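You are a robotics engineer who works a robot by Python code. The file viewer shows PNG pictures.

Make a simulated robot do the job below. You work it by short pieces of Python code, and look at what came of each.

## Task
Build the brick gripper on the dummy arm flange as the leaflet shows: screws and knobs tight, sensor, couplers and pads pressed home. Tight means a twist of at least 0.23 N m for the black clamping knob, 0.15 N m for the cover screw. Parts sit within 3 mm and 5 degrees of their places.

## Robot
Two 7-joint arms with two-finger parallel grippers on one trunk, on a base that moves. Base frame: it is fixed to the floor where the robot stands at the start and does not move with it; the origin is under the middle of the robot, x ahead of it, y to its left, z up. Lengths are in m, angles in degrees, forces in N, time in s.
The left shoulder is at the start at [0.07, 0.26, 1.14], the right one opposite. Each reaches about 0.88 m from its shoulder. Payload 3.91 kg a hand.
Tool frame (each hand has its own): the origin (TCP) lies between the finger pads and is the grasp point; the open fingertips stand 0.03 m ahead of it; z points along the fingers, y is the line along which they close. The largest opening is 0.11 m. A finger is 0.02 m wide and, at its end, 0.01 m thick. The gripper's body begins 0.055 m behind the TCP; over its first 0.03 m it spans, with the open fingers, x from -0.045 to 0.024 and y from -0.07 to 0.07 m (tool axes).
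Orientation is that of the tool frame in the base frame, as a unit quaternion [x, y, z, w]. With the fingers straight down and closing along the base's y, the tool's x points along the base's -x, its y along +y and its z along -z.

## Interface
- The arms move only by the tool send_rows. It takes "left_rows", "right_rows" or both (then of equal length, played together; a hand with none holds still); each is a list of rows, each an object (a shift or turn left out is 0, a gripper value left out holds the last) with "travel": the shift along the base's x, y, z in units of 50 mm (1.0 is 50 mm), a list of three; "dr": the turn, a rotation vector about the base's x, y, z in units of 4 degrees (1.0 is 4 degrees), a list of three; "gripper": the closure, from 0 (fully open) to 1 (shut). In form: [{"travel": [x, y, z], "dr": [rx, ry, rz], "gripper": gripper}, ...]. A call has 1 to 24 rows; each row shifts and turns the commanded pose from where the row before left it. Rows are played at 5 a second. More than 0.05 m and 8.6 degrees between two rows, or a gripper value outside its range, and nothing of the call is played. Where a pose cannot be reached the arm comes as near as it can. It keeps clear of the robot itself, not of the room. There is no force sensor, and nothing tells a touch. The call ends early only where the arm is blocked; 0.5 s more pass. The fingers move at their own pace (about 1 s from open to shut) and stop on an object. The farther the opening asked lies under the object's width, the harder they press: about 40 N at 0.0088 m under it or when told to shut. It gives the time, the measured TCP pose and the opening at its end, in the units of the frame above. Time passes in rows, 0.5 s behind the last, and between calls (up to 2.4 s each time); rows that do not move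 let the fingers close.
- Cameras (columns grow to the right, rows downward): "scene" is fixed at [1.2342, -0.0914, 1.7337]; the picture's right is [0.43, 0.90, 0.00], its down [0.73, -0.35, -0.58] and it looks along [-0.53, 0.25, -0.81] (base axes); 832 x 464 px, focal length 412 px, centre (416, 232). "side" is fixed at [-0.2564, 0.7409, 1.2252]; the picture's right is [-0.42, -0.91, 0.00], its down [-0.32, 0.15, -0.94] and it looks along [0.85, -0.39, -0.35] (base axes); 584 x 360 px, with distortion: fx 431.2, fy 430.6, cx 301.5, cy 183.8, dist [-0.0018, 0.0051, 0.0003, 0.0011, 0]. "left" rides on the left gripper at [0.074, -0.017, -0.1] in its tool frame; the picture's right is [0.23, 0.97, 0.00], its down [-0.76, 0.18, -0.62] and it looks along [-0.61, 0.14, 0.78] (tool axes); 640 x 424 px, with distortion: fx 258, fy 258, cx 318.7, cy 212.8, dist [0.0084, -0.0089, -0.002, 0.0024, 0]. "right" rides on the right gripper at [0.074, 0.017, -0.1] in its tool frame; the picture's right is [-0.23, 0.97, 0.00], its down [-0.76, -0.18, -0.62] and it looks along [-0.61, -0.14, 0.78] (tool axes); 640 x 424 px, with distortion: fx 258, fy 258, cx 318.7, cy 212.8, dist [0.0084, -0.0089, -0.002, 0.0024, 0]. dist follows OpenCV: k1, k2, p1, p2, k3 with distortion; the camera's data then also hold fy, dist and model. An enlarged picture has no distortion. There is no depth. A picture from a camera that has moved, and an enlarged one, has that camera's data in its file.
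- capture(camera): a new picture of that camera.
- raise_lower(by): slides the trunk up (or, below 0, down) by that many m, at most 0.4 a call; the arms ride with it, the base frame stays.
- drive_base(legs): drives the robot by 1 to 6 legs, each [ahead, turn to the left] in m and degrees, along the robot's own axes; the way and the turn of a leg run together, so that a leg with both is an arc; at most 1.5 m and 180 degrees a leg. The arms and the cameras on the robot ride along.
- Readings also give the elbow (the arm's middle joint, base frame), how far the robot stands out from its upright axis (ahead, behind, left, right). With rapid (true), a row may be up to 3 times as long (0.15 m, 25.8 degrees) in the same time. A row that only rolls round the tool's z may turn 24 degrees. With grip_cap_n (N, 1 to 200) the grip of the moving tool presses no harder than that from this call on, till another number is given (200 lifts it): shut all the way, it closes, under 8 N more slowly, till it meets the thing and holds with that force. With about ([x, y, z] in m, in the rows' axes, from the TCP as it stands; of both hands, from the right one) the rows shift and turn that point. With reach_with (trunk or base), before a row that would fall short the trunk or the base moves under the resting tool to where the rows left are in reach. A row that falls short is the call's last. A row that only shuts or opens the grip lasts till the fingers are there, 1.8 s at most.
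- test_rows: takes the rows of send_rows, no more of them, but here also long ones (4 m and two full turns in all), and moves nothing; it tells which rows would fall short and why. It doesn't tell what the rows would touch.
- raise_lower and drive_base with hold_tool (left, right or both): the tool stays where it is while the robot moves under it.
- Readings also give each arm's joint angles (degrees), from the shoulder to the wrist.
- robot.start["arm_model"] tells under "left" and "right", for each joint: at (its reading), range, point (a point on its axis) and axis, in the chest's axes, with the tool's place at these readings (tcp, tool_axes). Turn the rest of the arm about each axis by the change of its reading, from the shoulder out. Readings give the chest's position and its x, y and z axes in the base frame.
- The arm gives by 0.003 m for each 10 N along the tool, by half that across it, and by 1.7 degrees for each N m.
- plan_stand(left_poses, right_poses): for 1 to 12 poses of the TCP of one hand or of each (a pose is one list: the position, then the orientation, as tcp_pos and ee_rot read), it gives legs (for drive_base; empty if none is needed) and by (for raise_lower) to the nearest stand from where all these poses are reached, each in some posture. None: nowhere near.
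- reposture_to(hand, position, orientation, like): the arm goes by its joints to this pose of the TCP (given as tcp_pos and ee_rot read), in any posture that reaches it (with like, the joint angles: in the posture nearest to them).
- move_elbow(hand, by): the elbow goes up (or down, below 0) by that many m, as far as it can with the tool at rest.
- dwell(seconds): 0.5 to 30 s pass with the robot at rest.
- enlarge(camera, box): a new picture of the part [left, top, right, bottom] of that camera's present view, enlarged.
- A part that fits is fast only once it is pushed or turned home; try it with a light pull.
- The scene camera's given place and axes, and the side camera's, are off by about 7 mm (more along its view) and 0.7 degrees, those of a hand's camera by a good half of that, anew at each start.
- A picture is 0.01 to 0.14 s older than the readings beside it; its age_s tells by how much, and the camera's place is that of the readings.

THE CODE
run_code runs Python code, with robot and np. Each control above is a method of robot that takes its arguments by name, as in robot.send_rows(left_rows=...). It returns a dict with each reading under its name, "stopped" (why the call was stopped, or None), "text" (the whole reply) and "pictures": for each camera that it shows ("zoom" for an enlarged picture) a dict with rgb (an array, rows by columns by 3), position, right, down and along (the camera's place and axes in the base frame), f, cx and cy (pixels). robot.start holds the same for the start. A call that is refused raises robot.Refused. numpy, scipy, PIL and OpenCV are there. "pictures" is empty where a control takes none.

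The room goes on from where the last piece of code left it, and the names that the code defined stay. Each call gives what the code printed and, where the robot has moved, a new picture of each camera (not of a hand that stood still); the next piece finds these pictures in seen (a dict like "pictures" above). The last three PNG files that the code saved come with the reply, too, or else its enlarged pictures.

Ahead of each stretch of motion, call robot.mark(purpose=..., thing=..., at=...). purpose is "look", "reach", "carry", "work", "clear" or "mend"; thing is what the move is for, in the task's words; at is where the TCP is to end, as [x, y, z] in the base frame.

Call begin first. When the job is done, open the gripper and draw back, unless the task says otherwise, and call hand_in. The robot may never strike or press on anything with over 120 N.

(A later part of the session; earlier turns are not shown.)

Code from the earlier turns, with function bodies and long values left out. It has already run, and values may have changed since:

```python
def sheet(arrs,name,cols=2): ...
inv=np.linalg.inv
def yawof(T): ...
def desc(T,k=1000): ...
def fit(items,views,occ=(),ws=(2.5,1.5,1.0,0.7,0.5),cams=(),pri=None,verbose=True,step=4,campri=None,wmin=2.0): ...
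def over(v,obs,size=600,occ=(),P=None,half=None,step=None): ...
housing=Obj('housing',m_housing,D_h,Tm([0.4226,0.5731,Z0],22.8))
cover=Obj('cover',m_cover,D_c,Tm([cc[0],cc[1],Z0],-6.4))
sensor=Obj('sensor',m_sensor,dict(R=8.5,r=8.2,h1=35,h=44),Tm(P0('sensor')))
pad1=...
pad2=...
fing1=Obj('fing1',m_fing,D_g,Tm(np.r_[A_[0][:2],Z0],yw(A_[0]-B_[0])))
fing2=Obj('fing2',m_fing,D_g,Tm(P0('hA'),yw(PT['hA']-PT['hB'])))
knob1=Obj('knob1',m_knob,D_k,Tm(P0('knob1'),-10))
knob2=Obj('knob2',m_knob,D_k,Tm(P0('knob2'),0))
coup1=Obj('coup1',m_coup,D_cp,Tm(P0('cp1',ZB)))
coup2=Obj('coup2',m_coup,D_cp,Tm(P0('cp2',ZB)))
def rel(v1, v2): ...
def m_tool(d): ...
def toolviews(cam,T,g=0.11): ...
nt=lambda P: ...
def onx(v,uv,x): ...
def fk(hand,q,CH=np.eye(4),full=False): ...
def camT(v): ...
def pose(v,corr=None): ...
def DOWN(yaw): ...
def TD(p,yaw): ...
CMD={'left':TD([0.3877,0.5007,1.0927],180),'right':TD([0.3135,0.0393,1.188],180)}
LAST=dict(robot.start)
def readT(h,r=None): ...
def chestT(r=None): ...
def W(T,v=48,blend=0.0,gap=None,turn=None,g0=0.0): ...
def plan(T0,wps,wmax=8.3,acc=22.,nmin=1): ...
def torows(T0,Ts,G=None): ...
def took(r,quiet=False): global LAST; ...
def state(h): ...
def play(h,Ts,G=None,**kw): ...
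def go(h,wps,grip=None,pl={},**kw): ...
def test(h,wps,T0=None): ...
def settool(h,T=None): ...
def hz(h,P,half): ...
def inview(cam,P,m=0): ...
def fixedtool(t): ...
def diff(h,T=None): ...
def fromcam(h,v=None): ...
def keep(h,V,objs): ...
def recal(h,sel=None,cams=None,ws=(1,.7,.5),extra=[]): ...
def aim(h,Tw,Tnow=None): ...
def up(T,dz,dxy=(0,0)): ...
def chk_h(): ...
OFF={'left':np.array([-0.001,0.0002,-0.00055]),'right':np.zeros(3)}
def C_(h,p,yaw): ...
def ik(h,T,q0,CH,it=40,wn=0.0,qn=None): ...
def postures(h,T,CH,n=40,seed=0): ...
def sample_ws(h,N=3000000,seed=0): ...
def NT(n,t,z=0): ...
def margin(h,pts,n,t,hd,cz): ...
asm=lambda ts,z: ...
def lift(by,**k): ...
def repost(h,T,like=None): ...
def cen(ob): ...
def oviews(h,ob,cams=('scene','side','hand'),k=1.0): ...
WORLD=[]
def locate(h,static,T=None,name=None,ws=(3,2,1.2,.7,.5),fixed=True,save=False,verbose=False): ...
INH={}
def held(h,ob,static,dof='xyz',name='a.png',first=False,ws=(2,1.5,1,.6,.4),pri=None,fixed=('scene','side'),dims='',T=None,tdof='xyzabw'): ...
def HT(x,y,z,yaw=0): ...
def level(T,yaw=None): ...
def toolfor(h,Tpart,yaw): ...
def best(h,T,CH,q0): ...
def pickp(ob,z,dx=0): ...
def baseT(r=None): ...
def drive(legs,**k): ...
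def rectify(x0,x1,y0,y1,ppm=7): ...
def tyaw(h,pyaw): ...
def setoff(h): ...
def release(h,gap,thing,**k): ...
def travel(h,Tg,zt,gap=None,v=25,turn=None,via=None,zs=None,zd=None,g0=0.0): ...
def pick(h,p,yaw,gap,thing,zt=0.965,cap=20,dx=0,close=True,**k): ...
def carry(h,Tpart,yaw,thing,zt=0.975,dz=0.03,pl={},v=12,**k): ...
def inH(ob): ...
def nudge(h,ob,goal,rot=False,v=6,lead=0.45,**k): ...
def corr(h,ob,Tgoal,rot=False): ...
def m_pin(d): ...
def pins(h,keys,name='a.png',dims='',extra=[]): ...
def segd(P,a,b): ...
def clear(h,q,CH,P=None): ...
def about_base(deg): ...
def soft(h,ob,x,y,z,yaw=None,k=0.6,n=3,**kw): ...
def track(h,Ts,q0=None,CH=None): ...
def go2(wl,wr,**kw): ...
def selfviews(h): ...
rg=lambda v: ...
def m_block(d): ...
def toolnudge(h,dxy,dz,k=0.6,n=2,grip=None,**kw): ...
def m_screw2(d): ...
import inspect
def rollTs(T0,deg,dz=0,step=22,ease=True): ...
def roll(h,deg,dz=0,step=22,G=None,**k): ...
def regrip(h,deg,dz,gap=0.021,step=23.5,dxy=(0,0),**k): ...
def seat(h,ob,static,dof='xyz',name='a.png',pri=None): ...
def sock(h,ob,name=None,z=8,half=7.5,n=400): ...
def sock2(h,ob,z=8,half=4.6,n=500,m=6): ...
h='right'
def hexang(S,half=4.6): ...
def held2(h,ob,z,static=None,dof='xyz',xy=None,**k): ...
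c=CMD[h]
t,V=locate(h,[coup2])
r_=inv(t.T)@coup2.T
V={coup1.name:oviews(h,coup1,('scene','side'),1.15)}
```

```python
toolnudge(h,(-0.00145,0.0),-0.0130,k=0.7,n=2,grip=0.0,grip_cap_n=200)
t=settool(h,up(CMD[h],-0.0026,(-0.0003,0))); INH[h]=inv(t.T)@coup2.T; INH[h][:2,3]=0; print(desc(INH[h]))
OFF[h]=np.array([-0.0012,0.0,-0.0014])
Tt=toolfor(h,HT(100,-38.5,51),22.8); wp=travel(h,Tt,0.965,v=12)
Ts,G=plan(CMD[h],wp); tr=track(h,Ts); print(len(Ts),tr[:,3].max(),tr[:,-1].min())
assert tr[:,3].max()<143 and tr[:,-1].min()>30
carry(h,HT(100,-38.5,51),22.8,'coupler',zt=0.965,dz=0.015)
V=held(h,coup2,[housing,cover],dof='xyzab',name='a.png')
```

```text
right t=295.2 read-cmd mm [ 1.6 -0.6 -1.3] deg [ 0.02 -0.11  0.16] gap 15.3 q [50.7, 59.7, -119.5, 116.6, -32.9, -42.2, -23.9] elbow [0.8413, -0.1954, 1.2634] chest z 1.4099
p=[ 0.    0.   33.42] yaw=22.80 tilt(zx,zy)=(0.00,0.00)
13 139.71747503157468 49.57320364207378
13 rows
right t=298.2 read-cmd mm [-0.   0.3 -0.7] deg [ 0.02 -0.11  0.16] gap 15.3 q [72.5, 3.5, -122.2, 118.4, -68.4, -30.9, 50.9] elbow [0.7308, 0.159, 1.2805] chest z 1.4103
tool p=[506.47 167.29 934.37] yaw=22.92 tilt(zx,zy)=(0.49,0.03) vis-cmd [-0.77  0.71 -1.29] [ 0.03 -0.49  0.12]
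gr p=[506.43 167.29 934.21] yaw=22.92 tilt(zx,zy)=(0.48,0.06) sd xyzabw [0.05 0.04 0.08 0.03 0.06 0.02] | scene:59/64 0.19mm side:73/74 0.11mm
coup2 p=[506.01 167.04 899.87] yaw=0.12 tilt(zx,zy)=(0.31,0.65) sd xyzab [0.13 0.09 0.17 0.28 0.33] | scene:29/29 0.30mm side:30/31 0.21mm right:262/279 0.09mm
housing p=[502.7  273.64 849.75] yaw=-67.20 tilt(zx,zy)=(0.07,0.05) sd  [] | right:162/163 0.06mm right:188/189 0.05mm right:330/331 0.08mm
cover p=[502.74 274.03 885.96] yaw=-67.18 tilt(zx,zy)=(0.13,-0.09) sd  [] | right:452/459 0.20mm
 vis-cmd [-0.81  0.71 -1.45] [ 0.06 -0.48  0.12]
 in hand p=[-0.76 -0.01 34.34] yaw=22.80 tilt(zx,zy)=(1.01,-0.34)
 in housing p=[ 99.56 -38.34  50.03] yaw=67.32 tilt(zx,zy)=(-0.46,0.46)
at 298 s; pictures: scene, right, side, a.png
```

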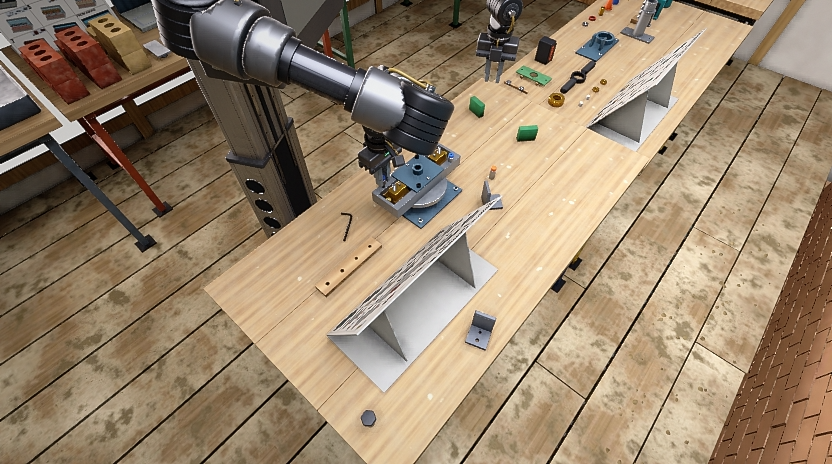

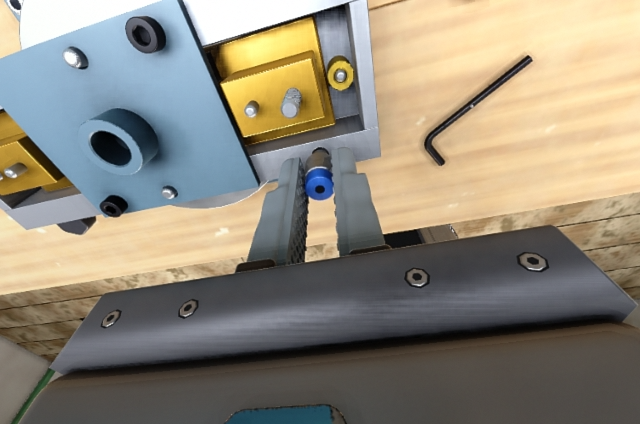

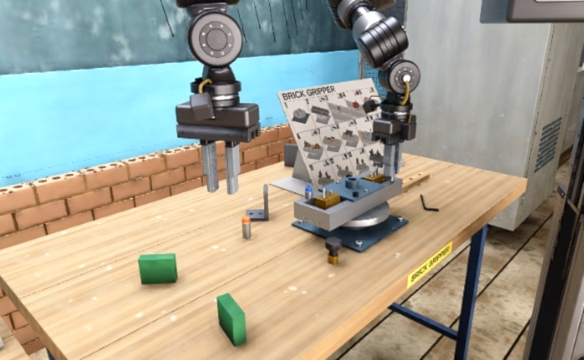

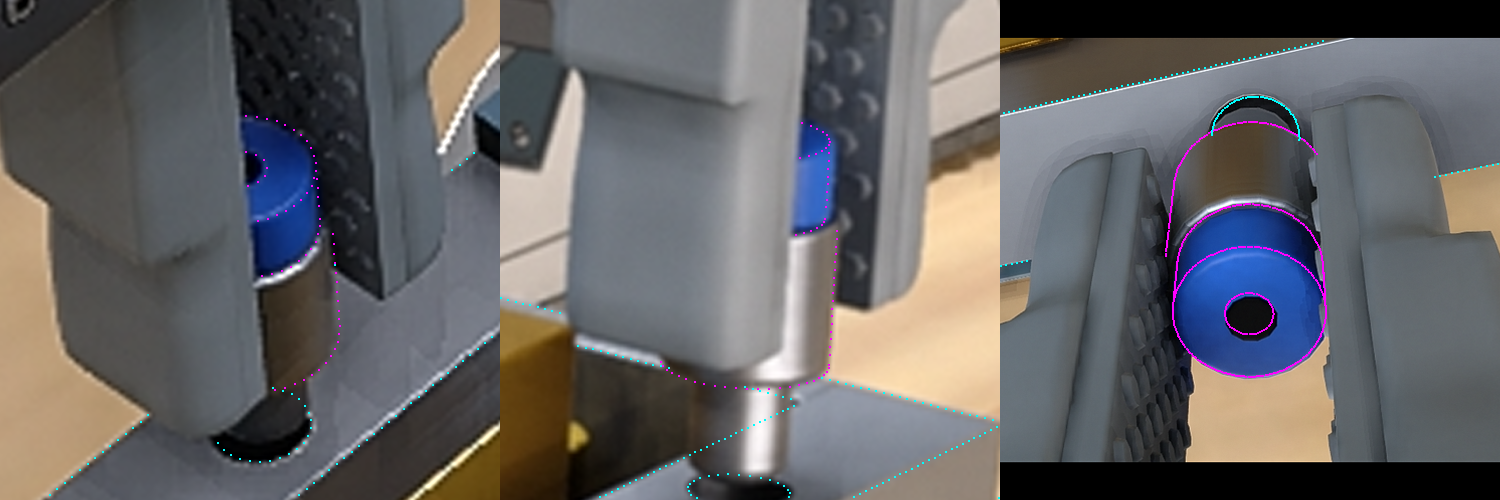

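```python
robot.mark(purpose='work',thing='coupler',at=[float(x) for x in up(CMD[h],-0.014)[:3,3]])
setoff(h); e=inH(coup2); d=housing.T[:3,:3]@np.array([100-e[0]-0.08,-38.5-e[1]+0.08,0])*0.0007; c=CMD[h]
play(h,[up(c,-0.002,d[:2]),up(c,-0.005,d[:2]),up(c,-0.008,d[:2]),up(c,-0.011,d[:2]),up(c,-0.0135,d[:2])])
V=held2(h,coup2,float((readT(h)[2,3]-0.0003-housing.T[2,3])*1000-34.3),xy=(100,-38.5),dof='xyzab')
```

```text
right t=299.5 read-cmd mm [ 1.  -0.3 -0.6] deg [ 0.02 -0.11  0.16] gap 15.3 q [70.9, 3.9, -122.7, 116.2, -67.1, -31.8, 48.3] elbow [0.732, 0.1593, 1.2711] chest z 1.4103
tool p=[506.39 167.09 921.53] yaw=22.91 tilt(zx,zy)=(0.36,0.16) vis-cmd [-0.89  0.76 -0.62] [ 0.16 -0.36  0.11]
gr p=[506.36 167.09 921.4 ] yaw=22.90 tilt(zx,zy)=(0.33,0.22) sd xyzabw [0.05 0.04 0.08 0.04 0.06 0.02] | scene:57/62 0.17mm side:73/73 0.14mm
coup2 p=[505.93 166.89 887.25] yaw=0.12 tilt(zx,zy)=(0.34,0.56) sd xyzab [0.13 0.11 0.18 0.34 0.33] | scene:29/29 0.16mm side:30/30 0.31mm right:267/280 0.12mm
housing p=[502.7  273.64 849.75] yaw=-67.20 tilt(zx,zy)=(0.07,0.05) sd  [] | right:134/135 0.06mm right:172/172 0.05mm right:308/308 0.07mm
cover p=[502.74 274.03 885.96] yaw=-67.18 tilt(zx,zy)=(0.13,-0.09) sd  [] | right:426/438 0.14mm
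 vis-cmd [-0.92  0.76 -0.76] [ 0.22 -0.33  0.1 ]
 in hand p=[-0.71  0.06 34.15] yaw=22.78 tilt(zx,zy)=(0.92,-0.46)
 in housing p=[ 99.67 -38.46  37.41] yaw=67.32 tilt(zx,zy)=(-0.37,0.45)
at 299 s; pictures: scene, right, side, a.png
```

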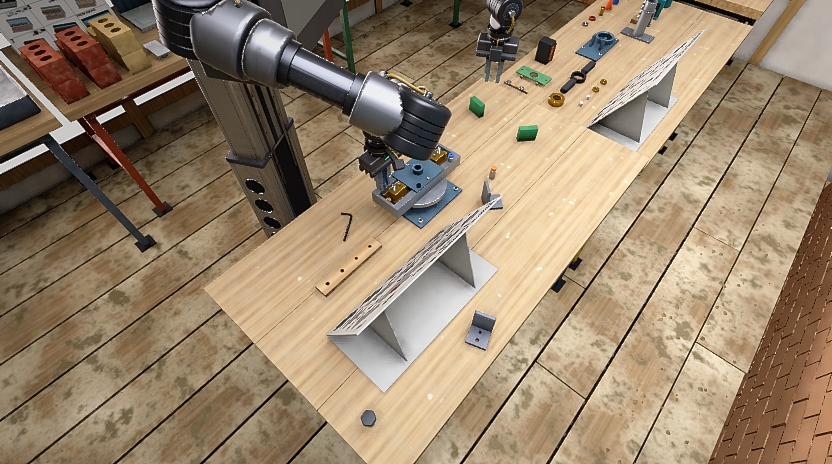

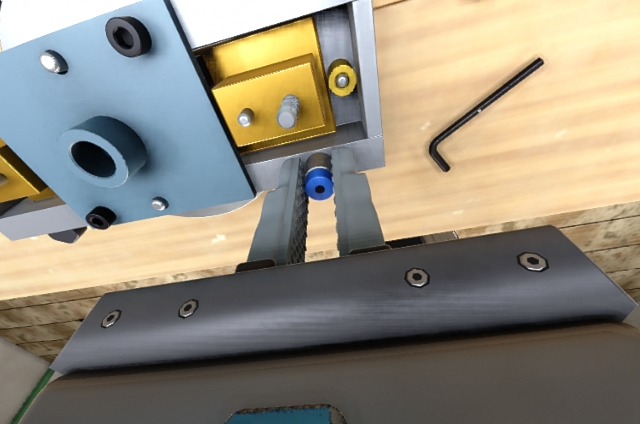

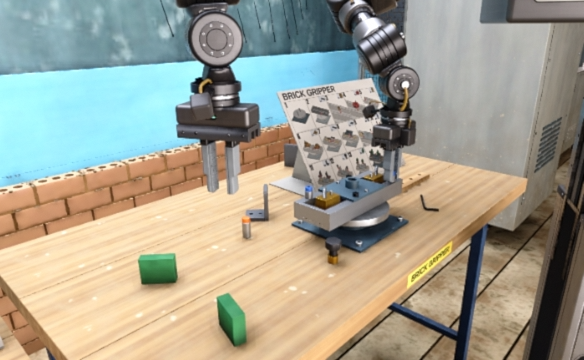

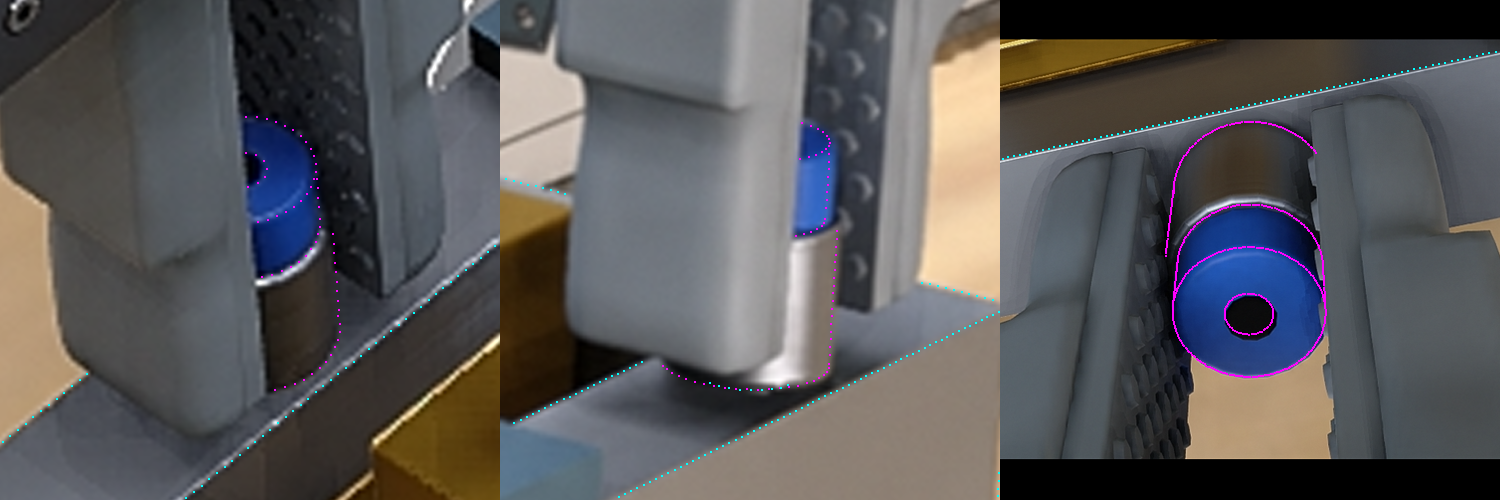

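```python
c=CMD[h]; play(h,[up(c,-0.0025),up(c,-0.005),up(c,-0.0075),up(c,-0.0095)])
V=held2(h,coup2,36.5,dof='xyzab',name='b.png'); dz=diff(h)[0][2]
assert inH(coup2)[2]<36.9
c=CMD[h]; tot=(dz+1.4+1.7)/1000; play(h,[up(c,tot*0.36),up(c,tot*0.72),up(c,tot)])
V=held2(h,coup2,36.5,dof='xyzab')
```

```text
right t=300.5 read-cmd mm [ 0.  -0.7  4.7] deg [ 0.07 -0.34  0.16] gap 15.4 q [70.6, 3.9, -122.7, 115.6, -67.1, -31.9, 47.7] elbow [0.7319, 0.1554, 1.2664] chest z 1.4096
tool p=[506.35 166.82 918.95] yaw=22.95 tilt(zx,zy)=(0.45,0.22) vis-cmd [-0.93  0.49  6.29] [ 0.22 -0.45  0.15]
gr p=[506.32 166.81 918.85] yaw=22.94 tilt(zx,zy)=(0.46,0.26) sd xyzabw [0.04 0.04 0.08 0.05 0.06 0.02] | scene:55/62 0.17mm side:73/73 0.13mm
coup2 p=[505.96 166.7  886.35] yaw=0.12 tilt(zx,zy)=(-0.11,0.23) sd xyzab [0.14 0.09 0.19 0.29 0.34] | scene:29/29 0.24mm side:25/25 0.31mm right:260/279 0.12mm
housing p=[502.7  273.64 849.75] yaw=-67.20 tilt(zx,zy)=(0.07,0.05) sd  [] | right:131/131 0.05mm right:166/166 0.04mm right:303/304 0.07mm
cover p=[502.74 274.03 885.96] yaw=-67.18 tilt(zx,zy)=(0.13,-0.09) sd  [] | right:413/429 0.14mm
 vis-cmd [-0.96  0.48  6.19] [ 0.26 -0.47  0.14]
 in hand p=[-0.68  0.   32.5 ] yaw=22.82 tilt(zx,zy)=(0.52,-0.31)
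 in housing p=[ 99.86 -38.5   36.51] yaw=67.32 tilt(zx,zy)=(-0.24,-0.10)
right t=301.3 read-cmd mm [ 0.  -0.7 -4.8] deg [ 0.05 -0.22  0.04] gap 15.3 q [70.6, 3.9, -122.7, 115.8, -67.2, -32.1, 48.0] elbow [0.7297, 0.1563, 1.2704] chest z 1.4094
tool p=[506.39 166.83 918.55] yaw=22.92 tilt(zx,zy)=(0.40,0.21) vis-cmd [-0.89  0.5  -3.4 ] [ 0.21 -0.4   0.12]
gr p=[506.37 166.82 918.47] yaw=22.91 tilt(zx,zy)=(0.40,0.24) sd xyzabw [0.04 0.04 0.08 0.05 0.06 0.02] | scene:56/62 0.16mm side:73/73 0.12mm
coup2 p=[505.95 166.71 886.36] yaw=0.12 tilt(zx,zy)=(-0.16,0.17) sd xyzab [0.13 0.09 0.19 0.3  0.34] | scene:28/29 0.24mm side:25/25 0.31mm right:262/280 0.11mm
housing p=[502.7  273.64 849.75] yaw=-67.20 tilt(zx,zy)=(0.07,0.05) sd  [] | right:132/132 0.05mm right:165/166 0.05mm right:304/304 0.07mm
cover p=[502.74 274.03 885.96] yaw=-67.18 tilt(zx,zy)=(0.13,-0.09) sd  [] | right:413/428 0.13mm
 vis-cmd [-0.91  0.49 -3.48] [ 0.24 -0.4   0.11]
 in hand p=[-0.69 -0.02 32.11] yaw=22.79 tilt(zx,zy)=(0.38,-0.28)
 in housing p=[ 99.85 -38.5   36.53] yaw=67.32 tilt(zx,zy)=(-0.20,-0.17)
at 301 s; pictures: scene, side, b.png, a.png
```

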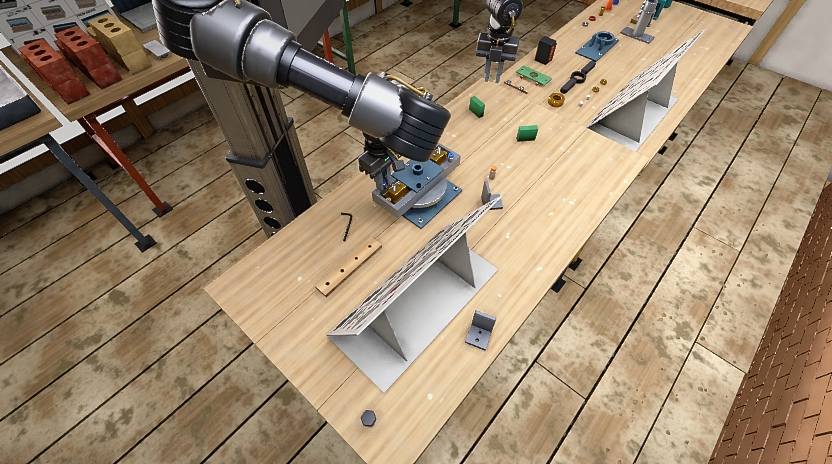

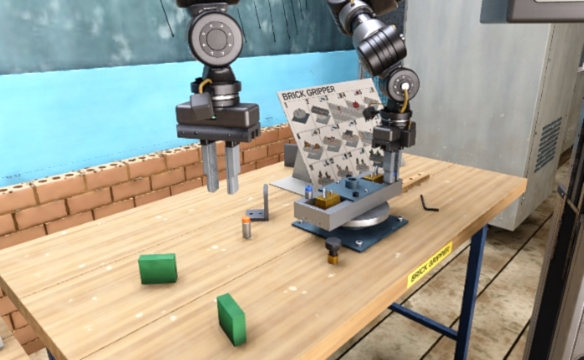

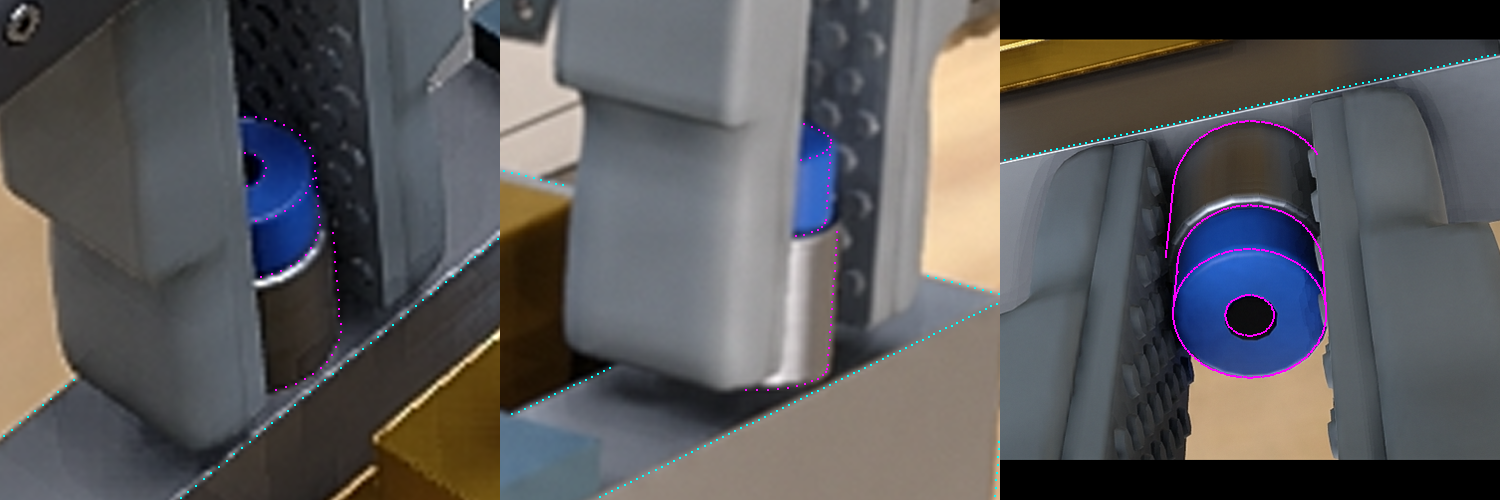

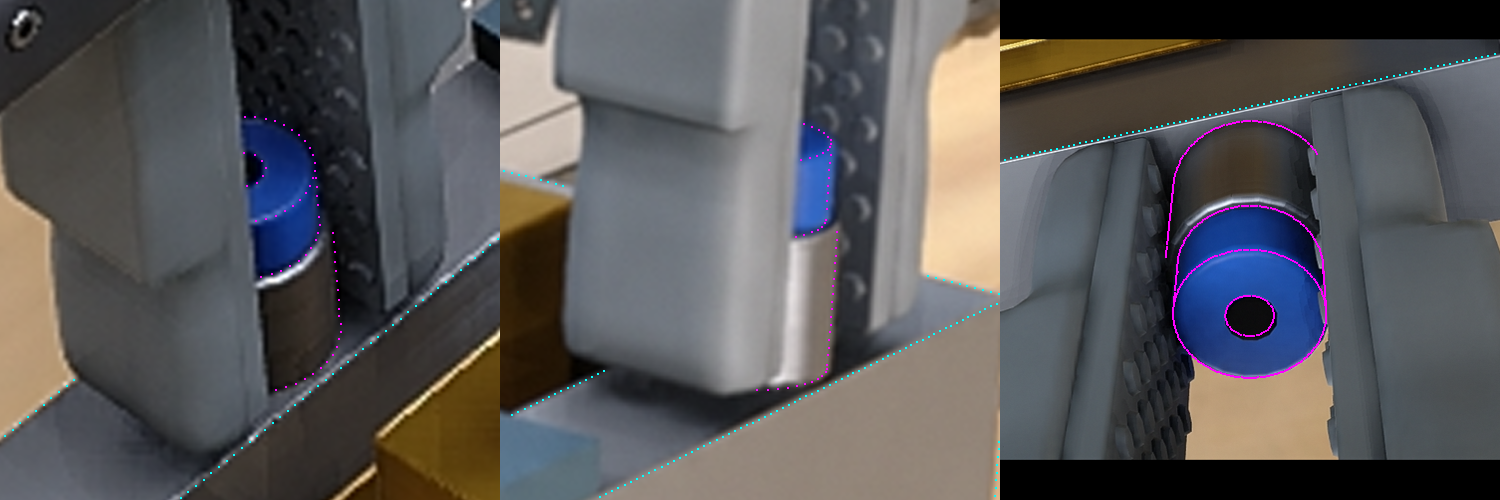

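```python
release(h,0.028,'coupler'); WORLD.append(coup2)
CH=chestT(); print(fing1.d, knob1.d, pad1.d); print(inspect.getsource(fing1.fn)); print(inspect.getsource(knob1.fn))
qR=np.array(LAST['right_joint angles']); qL=np.array(LAST['left_joint angles'])
def chk(h,p,yaw,dz=0,nm=''):
    C=up(CH,dz); m,q=best(h,TD(p,yaw),C,qR if h=='right' else qL); print(nm,h,np.round(np.array(p)*1000),'yaw %.0f'%yaw,'dz',dz,'margin %.0f'%m,np.round(q),'board %.0f'%(clear(h,q,C)[0]*1000),clear(h,q,C)[1])
for hh in('left','right'):
    chk(hh,pickp(sensor,0.7995+0.055),112.8,nm='sensor')
    for dz in(0,-0.04): chk(hh,pickp(fing1,0.8755,-0.036),fing1_y:=yawof(fing1.T)+90,dz,nm='fing1')
for y in(41.2,-138.8): chk('right',pickp(fing2,0.8755,-0.036),y,nm='fing2')
for y in range(-180,180,60): chk('right',pickp(knob2,0.7995+0.066),yawof(knob2.T)+y,nm='knob2')
for dz in(0,-0.05,-0.1,-0.15): chk('left',pickp(pad2,0.7995+0.055),yawof(pad2.T)+90,dz,nm='pad2')
```

```text
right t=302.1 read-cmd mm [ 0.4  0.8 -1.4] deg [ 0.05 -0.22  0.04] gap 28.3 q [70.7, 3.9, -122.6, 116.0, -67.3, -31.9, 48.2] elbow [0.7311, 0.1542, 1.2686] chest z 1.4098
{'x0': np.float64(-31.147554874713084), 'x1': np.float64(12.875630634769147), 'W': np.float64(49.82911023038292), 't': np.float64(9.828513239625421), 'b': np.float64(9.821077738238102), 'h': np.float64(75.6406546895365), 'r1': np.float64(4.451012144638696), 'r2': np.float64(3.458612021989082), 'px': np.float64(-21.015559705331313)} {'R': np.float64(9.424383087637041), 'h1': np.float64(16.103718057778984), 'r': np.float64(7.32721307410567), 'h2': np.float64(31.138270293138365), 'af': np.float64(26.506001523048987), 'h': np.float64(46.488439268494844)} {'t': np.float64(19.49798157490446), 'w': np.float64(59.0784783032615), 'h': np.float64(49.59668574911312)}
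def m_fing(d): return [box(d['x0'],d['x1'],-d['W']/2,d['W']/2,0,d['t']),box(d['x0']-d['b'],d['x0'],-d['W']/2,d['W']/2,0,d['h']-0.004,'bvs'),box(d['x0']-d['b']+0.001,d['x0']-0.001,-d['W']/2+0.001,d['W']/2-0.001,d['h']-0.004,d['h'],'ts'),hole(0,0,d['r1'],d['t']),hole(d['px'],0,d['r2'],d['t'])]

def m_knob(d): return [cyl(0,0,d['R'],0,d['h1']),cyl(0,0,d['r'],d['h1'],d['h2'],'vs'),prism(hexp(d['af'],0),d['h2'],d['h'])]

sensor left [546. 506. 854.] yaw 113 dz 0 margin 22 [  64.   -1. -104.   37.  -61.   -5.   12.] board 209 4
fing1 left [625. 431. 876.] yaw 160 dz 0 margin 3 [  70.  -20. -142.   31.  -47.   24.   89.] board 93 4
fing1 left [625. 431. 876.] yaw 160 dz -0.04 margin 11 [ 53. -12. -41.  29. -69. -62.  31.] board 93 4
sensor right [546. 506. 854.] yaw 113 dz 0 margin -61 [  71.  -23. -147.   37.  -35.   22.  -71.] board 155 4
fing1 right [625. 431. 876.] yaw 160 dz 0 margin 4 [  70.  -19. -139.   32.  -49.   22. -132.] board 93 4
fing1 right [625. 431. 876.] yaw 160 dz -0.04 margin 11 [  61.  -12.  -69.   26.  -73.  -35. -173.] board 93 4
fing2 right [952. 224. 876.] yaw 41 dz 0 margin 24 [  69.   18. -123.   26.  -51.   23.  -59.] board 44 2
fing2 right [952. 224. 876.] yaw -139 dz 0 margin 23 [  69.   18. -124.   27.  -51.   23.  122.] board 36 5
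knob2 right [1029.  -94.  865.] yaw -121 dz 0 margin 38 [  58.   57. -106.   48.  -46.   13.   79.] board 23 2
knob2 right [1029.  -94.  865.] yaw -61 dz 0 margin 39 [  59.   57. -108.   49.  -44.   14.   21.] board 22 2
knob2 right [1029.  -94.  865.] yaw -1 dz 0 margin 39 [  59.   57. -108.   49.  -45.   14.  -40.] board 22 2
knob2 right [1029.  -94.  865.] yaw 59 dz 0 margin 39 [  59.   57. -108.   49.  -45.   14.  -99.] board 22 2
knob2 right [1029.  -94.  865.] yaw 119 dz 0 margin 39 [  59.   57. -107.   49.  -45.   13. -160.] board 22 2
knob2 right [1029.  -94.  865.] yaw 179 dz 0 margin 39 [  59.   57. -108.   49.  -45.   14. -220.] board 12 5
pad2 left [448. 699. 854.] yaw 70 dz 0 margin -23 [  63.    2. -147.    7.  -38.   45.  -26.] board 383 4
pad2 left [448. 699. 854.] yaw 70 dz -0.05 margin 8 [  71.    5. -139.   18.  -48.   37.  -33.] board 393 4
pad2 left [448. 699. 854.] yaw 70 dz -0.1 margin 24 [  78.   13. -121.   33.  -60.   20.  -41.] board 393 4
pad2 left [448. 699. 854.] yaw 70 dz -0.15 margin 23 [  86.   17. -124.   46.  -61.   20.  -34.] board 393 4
at 302 s; pictures: scene, right, side
```

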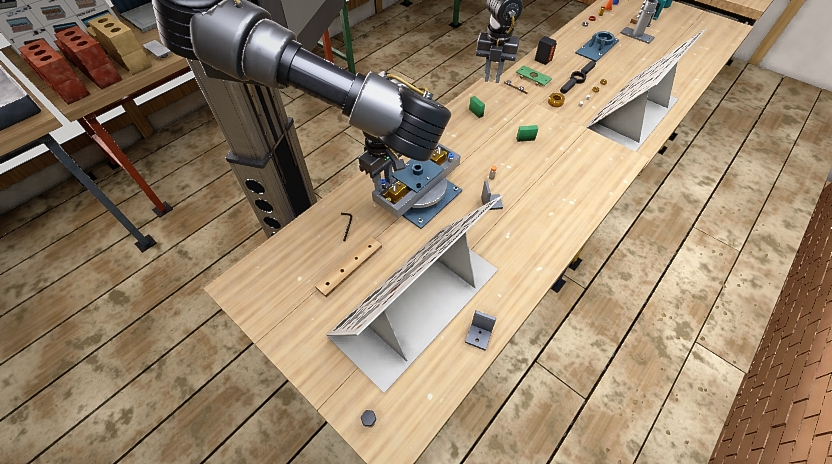

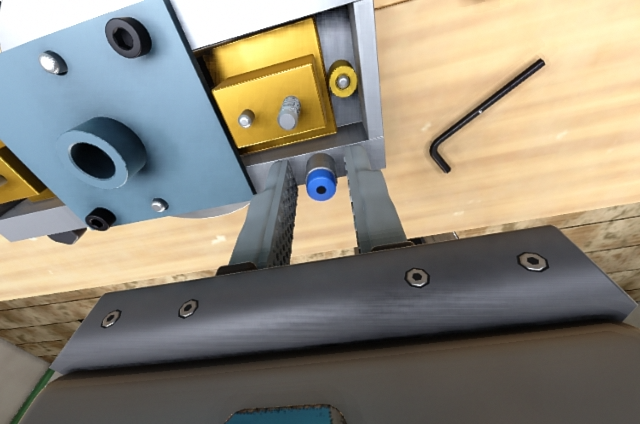

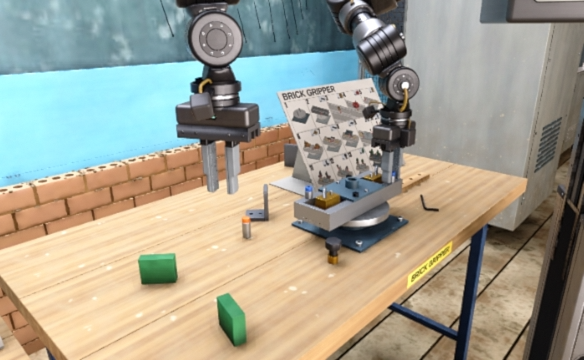

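```python
print(OFF['left'])
Tw=TD([0.635,0.045,0.99],30)
wr=[W(up(CMD['right'],0.06),blend=0.025,v=40),W(Tw)]
Tg=C_('left',pickp(sensor,0.7995+0.055+0.022),140)
wl=[W(up(Tg,0.075),blend=0.04,gap=0.034),W(Tg,v=25)]
for hh,w in(('right',wr),('left',wl)):
    Ts,G=plan(CMD[hh],w); tr=track(hh,Ts); print(hh,len(Ts),np.round(tr[-1]),tr[:,3].max(),tr[:,-1].min(),tr[:,-2].max())
robot.mark(purpose='reach',thing='sensor',at=[float(x) for x in Tg[:3,3]])
go2(wl,wr)
h='left'; t,V=locate(h,[sensor,fing1,housing],name='a.png'); r_=inv(t.T)@sensor.T; print(desc(r_))
```

```text
[-0.0049 -0.0014  0.0001]
right 8 [  79.   36. -125.  139.  -68.  -36.   29.    0.  133.] 139.41963694321075 132.48324918462896 0.0323232938403294
left 10 [  71.   -1. -119.   46.  -56.    5.   53.    0.  212.] 94.37344224369376 211.95970359457866 0.02519439757883111
10 rows
left t=304.6 read-cmd mm [-1.9 -3.9 -0.8] deg [0.19 0.18 0.01] gap 34.1 q [69.8, -0.4, -116.5, 45.6, -57.4, 2.4, 51.6] elbow [0.3521, 0.4679, 1.2683] chest z 1.4108
right t=304.6 read-cmd mm [ 1.3 -0.8 -0.5] deg [-0.02 -0.36 -0.45] gap 28.3 q [79.2, 35.4, -125.5, 138.9, -66.9, -36.9, 28.8] elbow [0.8558, -0.002, 1.3314] chest z 1.4108
tool p=[549.24 504.65 875.91] yaw=139.85 tilt(zx,zy)=(-0.17,0.17) vis-cmd [-1.66 -2.44 -0.54] [ 0.17  0.17 -0.15]
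p=[ 2.82 -1.27 76.42] yaw=139.85 tilt(zx,zy)=(0.24,0.02)
at 305 s; pictures: scene, right, left, side, a.png
```

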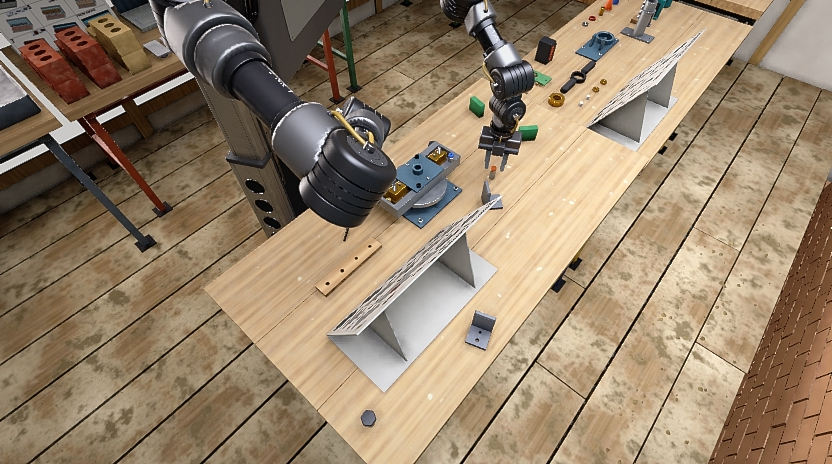

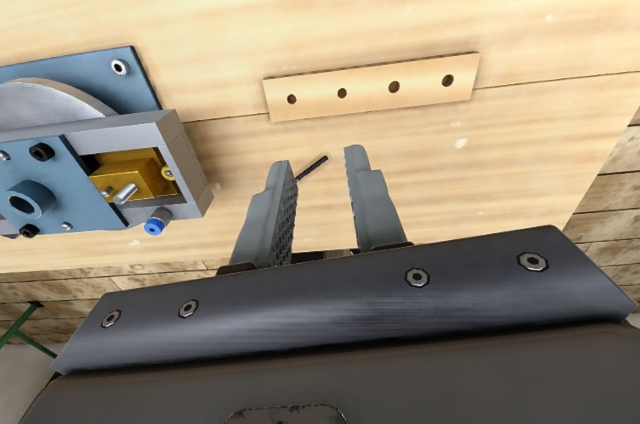

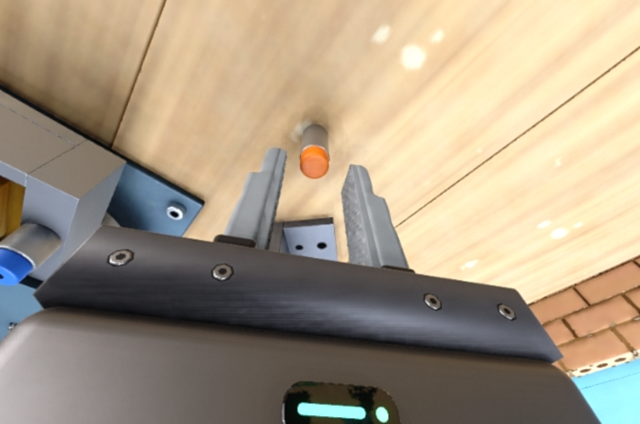

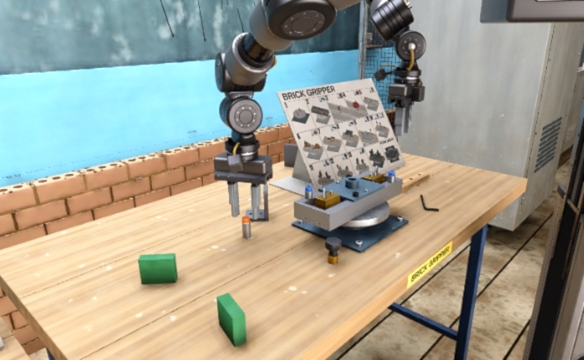

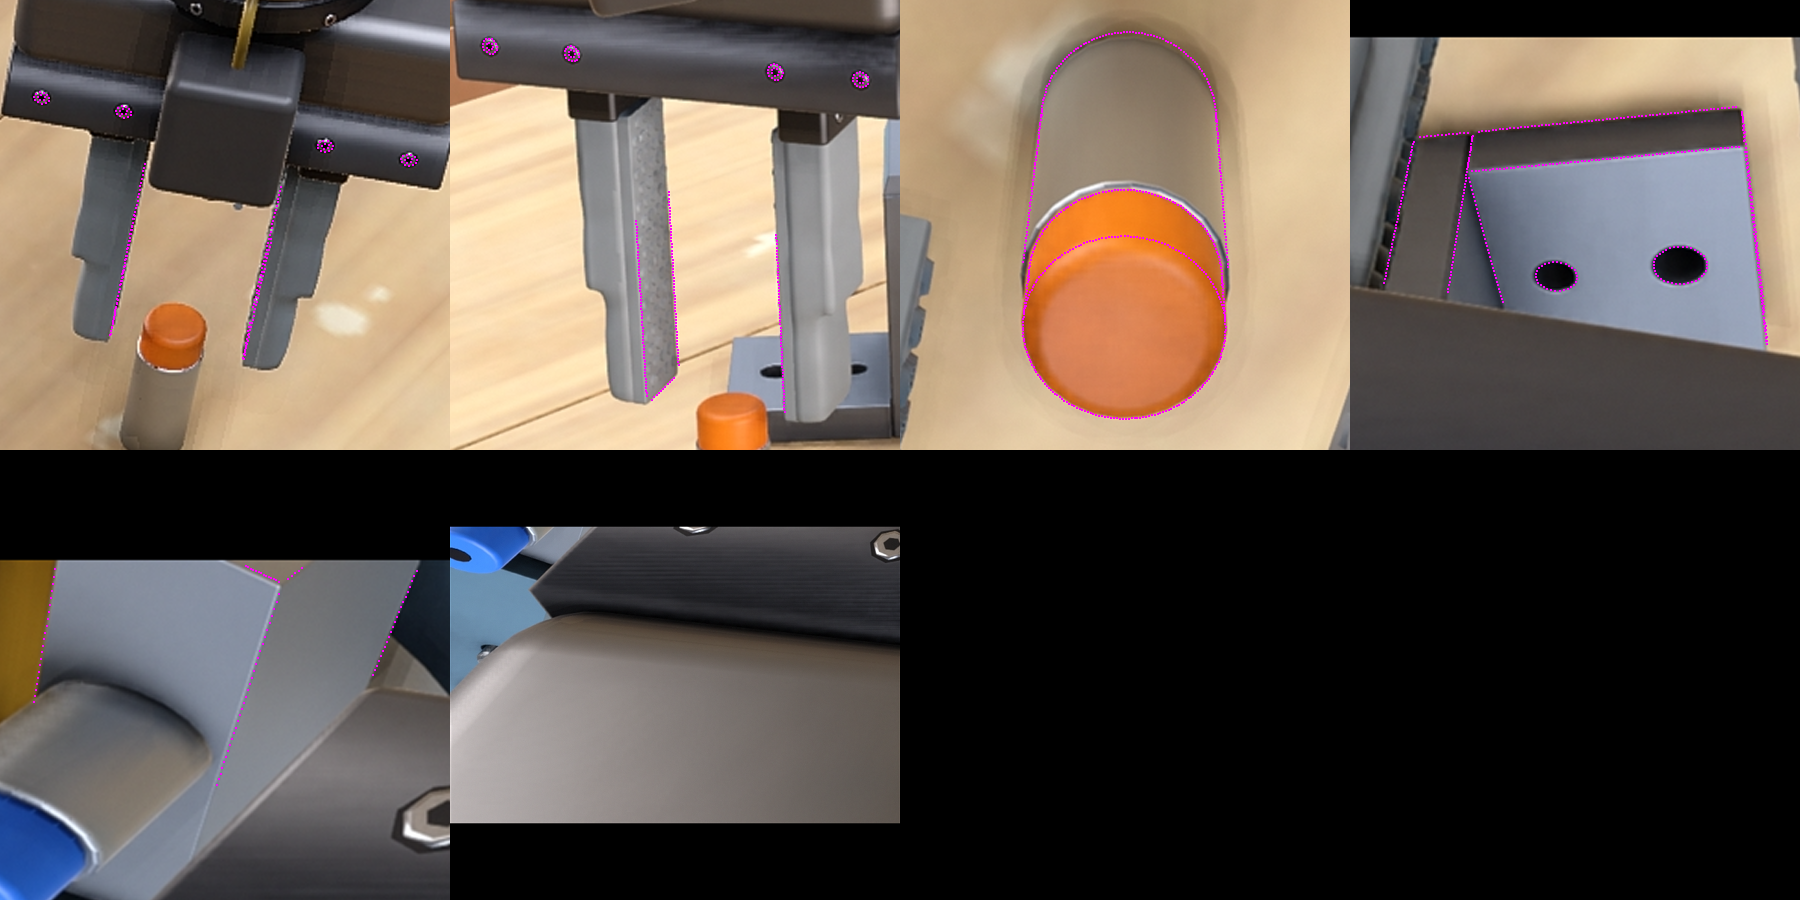

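```python
toolnudge(h,(0.00282,-0.00127),-0.0215,k=0.9,n=3,grip=0.0,grip_cap_n=200)
V=held(h,sensor,[fing1],dof='xy',first=True,name=None,T=up(CMD[h],-0.0005,(-0.0017,-0.0024)))
OFF[h]=np.array([-0.002,-0.002,-0.0006])
Tt=toolfor(h,HT(-0.3,0.1,66),140); wp=travel(h,Tt,0.995,v=12)
Ts,G=plan(CMD[h],wp); tr=track(h,Ts); print(len(Ts),np.round(tr[-1]),tr[:,3].max(),tr[:,-1].min(),tr[:,-2].max())
carry(h,HT(-0.3,0.1,66),140,'sensor',zt=0.995,dz=0.024)
V=held(h,sensor,[housing,cover],dof='xyzab',name='a.png')
```

```text
left t=306.1 read-cmd mm [-0.2 -3.5 -1. ] deg [0.25 0.03 0.01] gap 16.6 q [67.1, -2.3, -118.0, 39.6, -55.4, 4.1, 49.1] elbow [0.3569, 0.455, 1.2502] chest z 1.4108
tool p=[546.44 505.65 853.79] yaw=140.04 tilt(zx,zy)=(-0.05,0.16) vis-cmd [-1.78 -2.21 -1.15] [0.16 0.05 0.04]
gl p=[546.53 505.58 853.78] yaw=140.01 tilt(zx,zy)=(-0.07,0.16) sd xyzabw [0.12 0.07 0.11 0.07 0.07 0.16] | scene:85/86 0.17mm side:116/116 0.09mm
sensor p=[545.99 506.03 799.5 ] yaw=0.00 tilt(zx,zy)=(0.00,0.00) sd xy [0.11 0.07] | scene:68/68 0.37mm side:72/80 0.10mm left:177/207 0.10mm
fing1 p=[637.73 465.08 799.5 ] yaw=69.74 tilt(zx,zy)=(0.00,0.00) sd  [] | left:50/51 0.18mm
 vis-cmd [-1.69 -2.28 -1.17] [0.16 0.07 0.01]
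 in hand p=[ 0.56 -0.07 54.28] yaw=140.01 tilt(zx,zy)=(0.15,0.07)
 in housing p=[-197.46  130.05  -50.01] yaw=67.20 tilt(zx,zy)=(0.02,-0.08)
12 [  73.   -3. -106.   98.  -77.  -19.  102.    0.  160.] 100.39692041720222 160.14854701868066 0.06729686470796695
12 rows
left t=308.9 read-cmd mm [ 1.1 -2.9 -0.7] deg [0.25 0.03 0.01] gap 16.7 q [79.2, -6.2, -115.4, 99.4, -68.0, -14.5, 105.4] elbow [0.3894, 0.4568, 1.3311] chest z 1.4113
tool p=[503.18 273.66 970.15] yaw=139.93 tilt(zx,zy)=(0.07,0.11) vis-cmd [-2.05 -2.05 -0.48] [ 0.11 -0.07 -0.07]
gl p=[503.18 273.61 970.18] yaw=139.93 tilt(zx,zy)=(0.08,0.12) sd xyzabw [0.07 0.05 0.06 0.02 0.05 0.02] | scene:79/79 0.10mm side:124/124 0.25mm
sensor p=[503.26 273.73 915.86] yaw=-0.07 tilt(zx,zy)=(-0.67,0.55) sd xyzab [0.11 0.09 0.12 0.14 0.17] | scene:56/60 0.27mm side:84/87 0.21mm left:187/205 0.10mm
housing p=[502.7  273.64 849.75] yaw=-67.20 tilt(zx,zy)=(0.07,0.05) sd  [] | left:158/163 0.09mm left:242/242 0.10mm left:336/336 0.08mm
cover p=[502.74 274.03 885.96] yaw=-67.18 tilt(zx,zy)=(0.13,-0.09) sd  [] | left:430/434 0.20mm
 vis-cmd [-2.05 -2.1  -0.45] [ 0.12 -0.08 -0.07]
 in hand p=[-0.    0.01 54.32] yaw=140.00 tilt(zx,zy)=(0.89,0.13)
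 in housing p=[ 0.15  0.46 66.11] yaw=67.12 tilt(zx,zy)=(-0.75,-0.49)
at 309 s; pictures: scene, left, side, a.png
```

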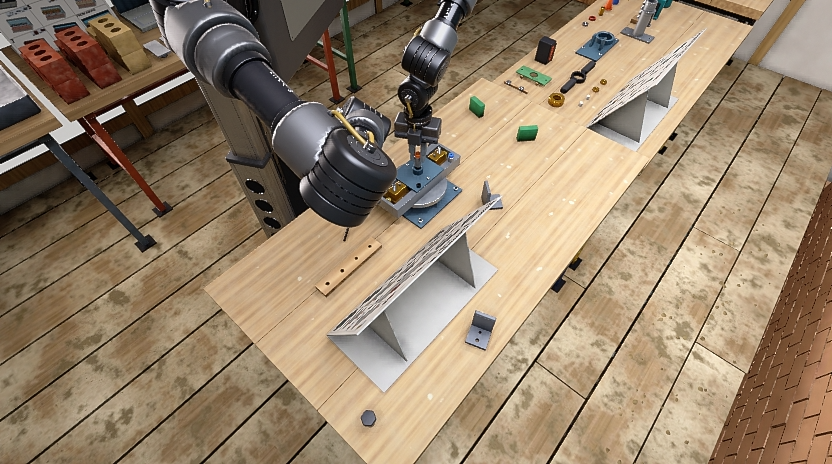

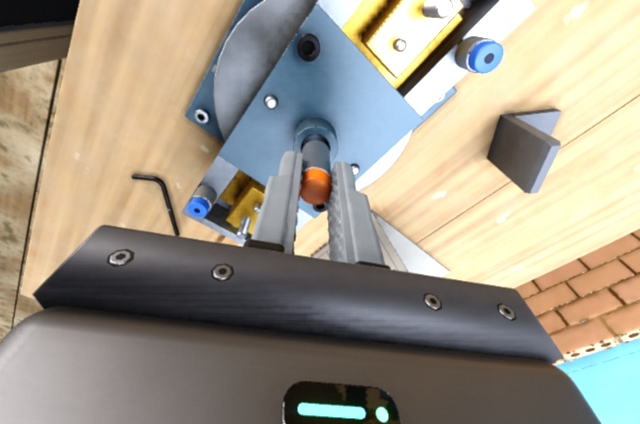

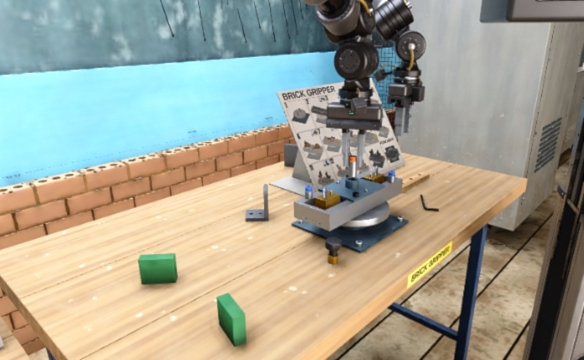

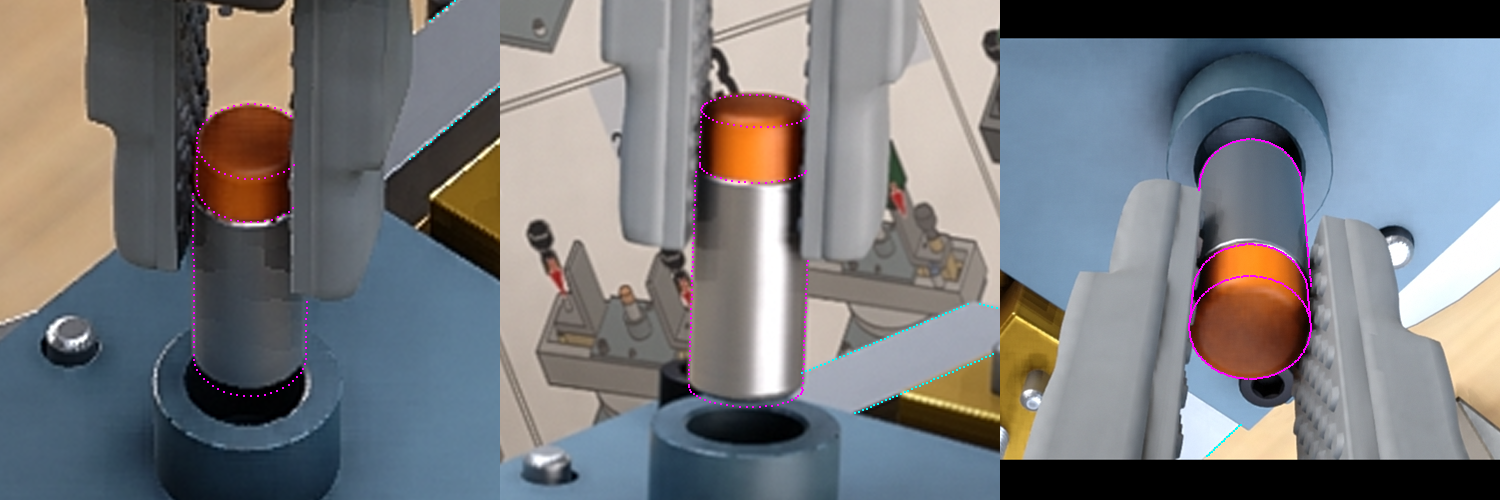

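```python
robot.mark(purpose='work',thing='sensor',at=[float(x) for x in up(CMD[h],-0.024)[:3,3]])
setoff(h); e=inH(sensor); d=housing.T[:3,:3]@np.array([-0.25-e[0],0.1-e[1],0])*0.0007; c=CMD[h]
play(h,[up(c,-0.003,d[:2]),up(c,-0.006,d[:2]),up(c,-0.009,d[:2]),up(c,-0.014,d[:2]),up(c,-0.019,d[:2]),up(c,-0.0235,d[:2])])
V=held2(h,sensor,float((readT(h)[2,3]-0.0003-housing.T[2,3])*1000-54.3),xy=(-0.2,0.1),dof='xyzab')
```

```text
left t=310.4 read-cmd mm [ 0.2 -2.2  1.3] deg [0.25 0.03 0.01] gap 16.7 q [76.6, -6.4, -117.0, 96.3, -66.3, -16.0, 102.6] elbow [0.3906, 0.4512, 1.3095] chest z 1.4108
tool p=[503.01 273.96 947.04] yaw=139.89 tilt(zx,zy)=(0.10,0.13) vis-cmd [-1.88 -1.91 -0.09] [ 0.13 -0.1  -0.11]
gl p=[503.03 273.93 947.07] yaw=139.90 tilt(zx,zy)=(0.09,0.14) sd xyzabw [0.07 0.05 0.07 0.04 0.06 0.02] | scene:71/72 0.15mm side:122/122 0.23mm
sensor p=[502.32 274.58 892.6 ] yaw=-0.07 tilt(zx,zy)=(0.60,-0.25) sd xyzab [0.59 0.31 0.14 0.45 0.82] | scene:36/36 0.27mm side:56/56 0.29mm left:127/153 0.10mm
housing p=[502.7  273.64 849.75] yaw=-67.20 tilt(zx,zy)=(0.07,0.05) sd  [] | left:164/165 0.13mm left:248/248 0.11mm left:274/276 0.14mm
cover p=[502.74 274.03 885.96] yaw=-67.18 tilt(zx,zy)=(0.13,-0.09) sd  [] | left:397/398 0.18mm
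 vis-cmd [-1.86 -1.95 -0.06] [ 0.14 -0.09 -0.1 ]
 in hand p=[ 0.96 -0.12 54.47] yaw=139.97 tilt(zx,zy)=(-0.61,0.36)
 in housing p=[-1.01 -0.06 42.85] yaw=67.13 tilt(zx,zy)=(0.48,0.37)
at 310 s; pictures: scene, left, side, a.png
```

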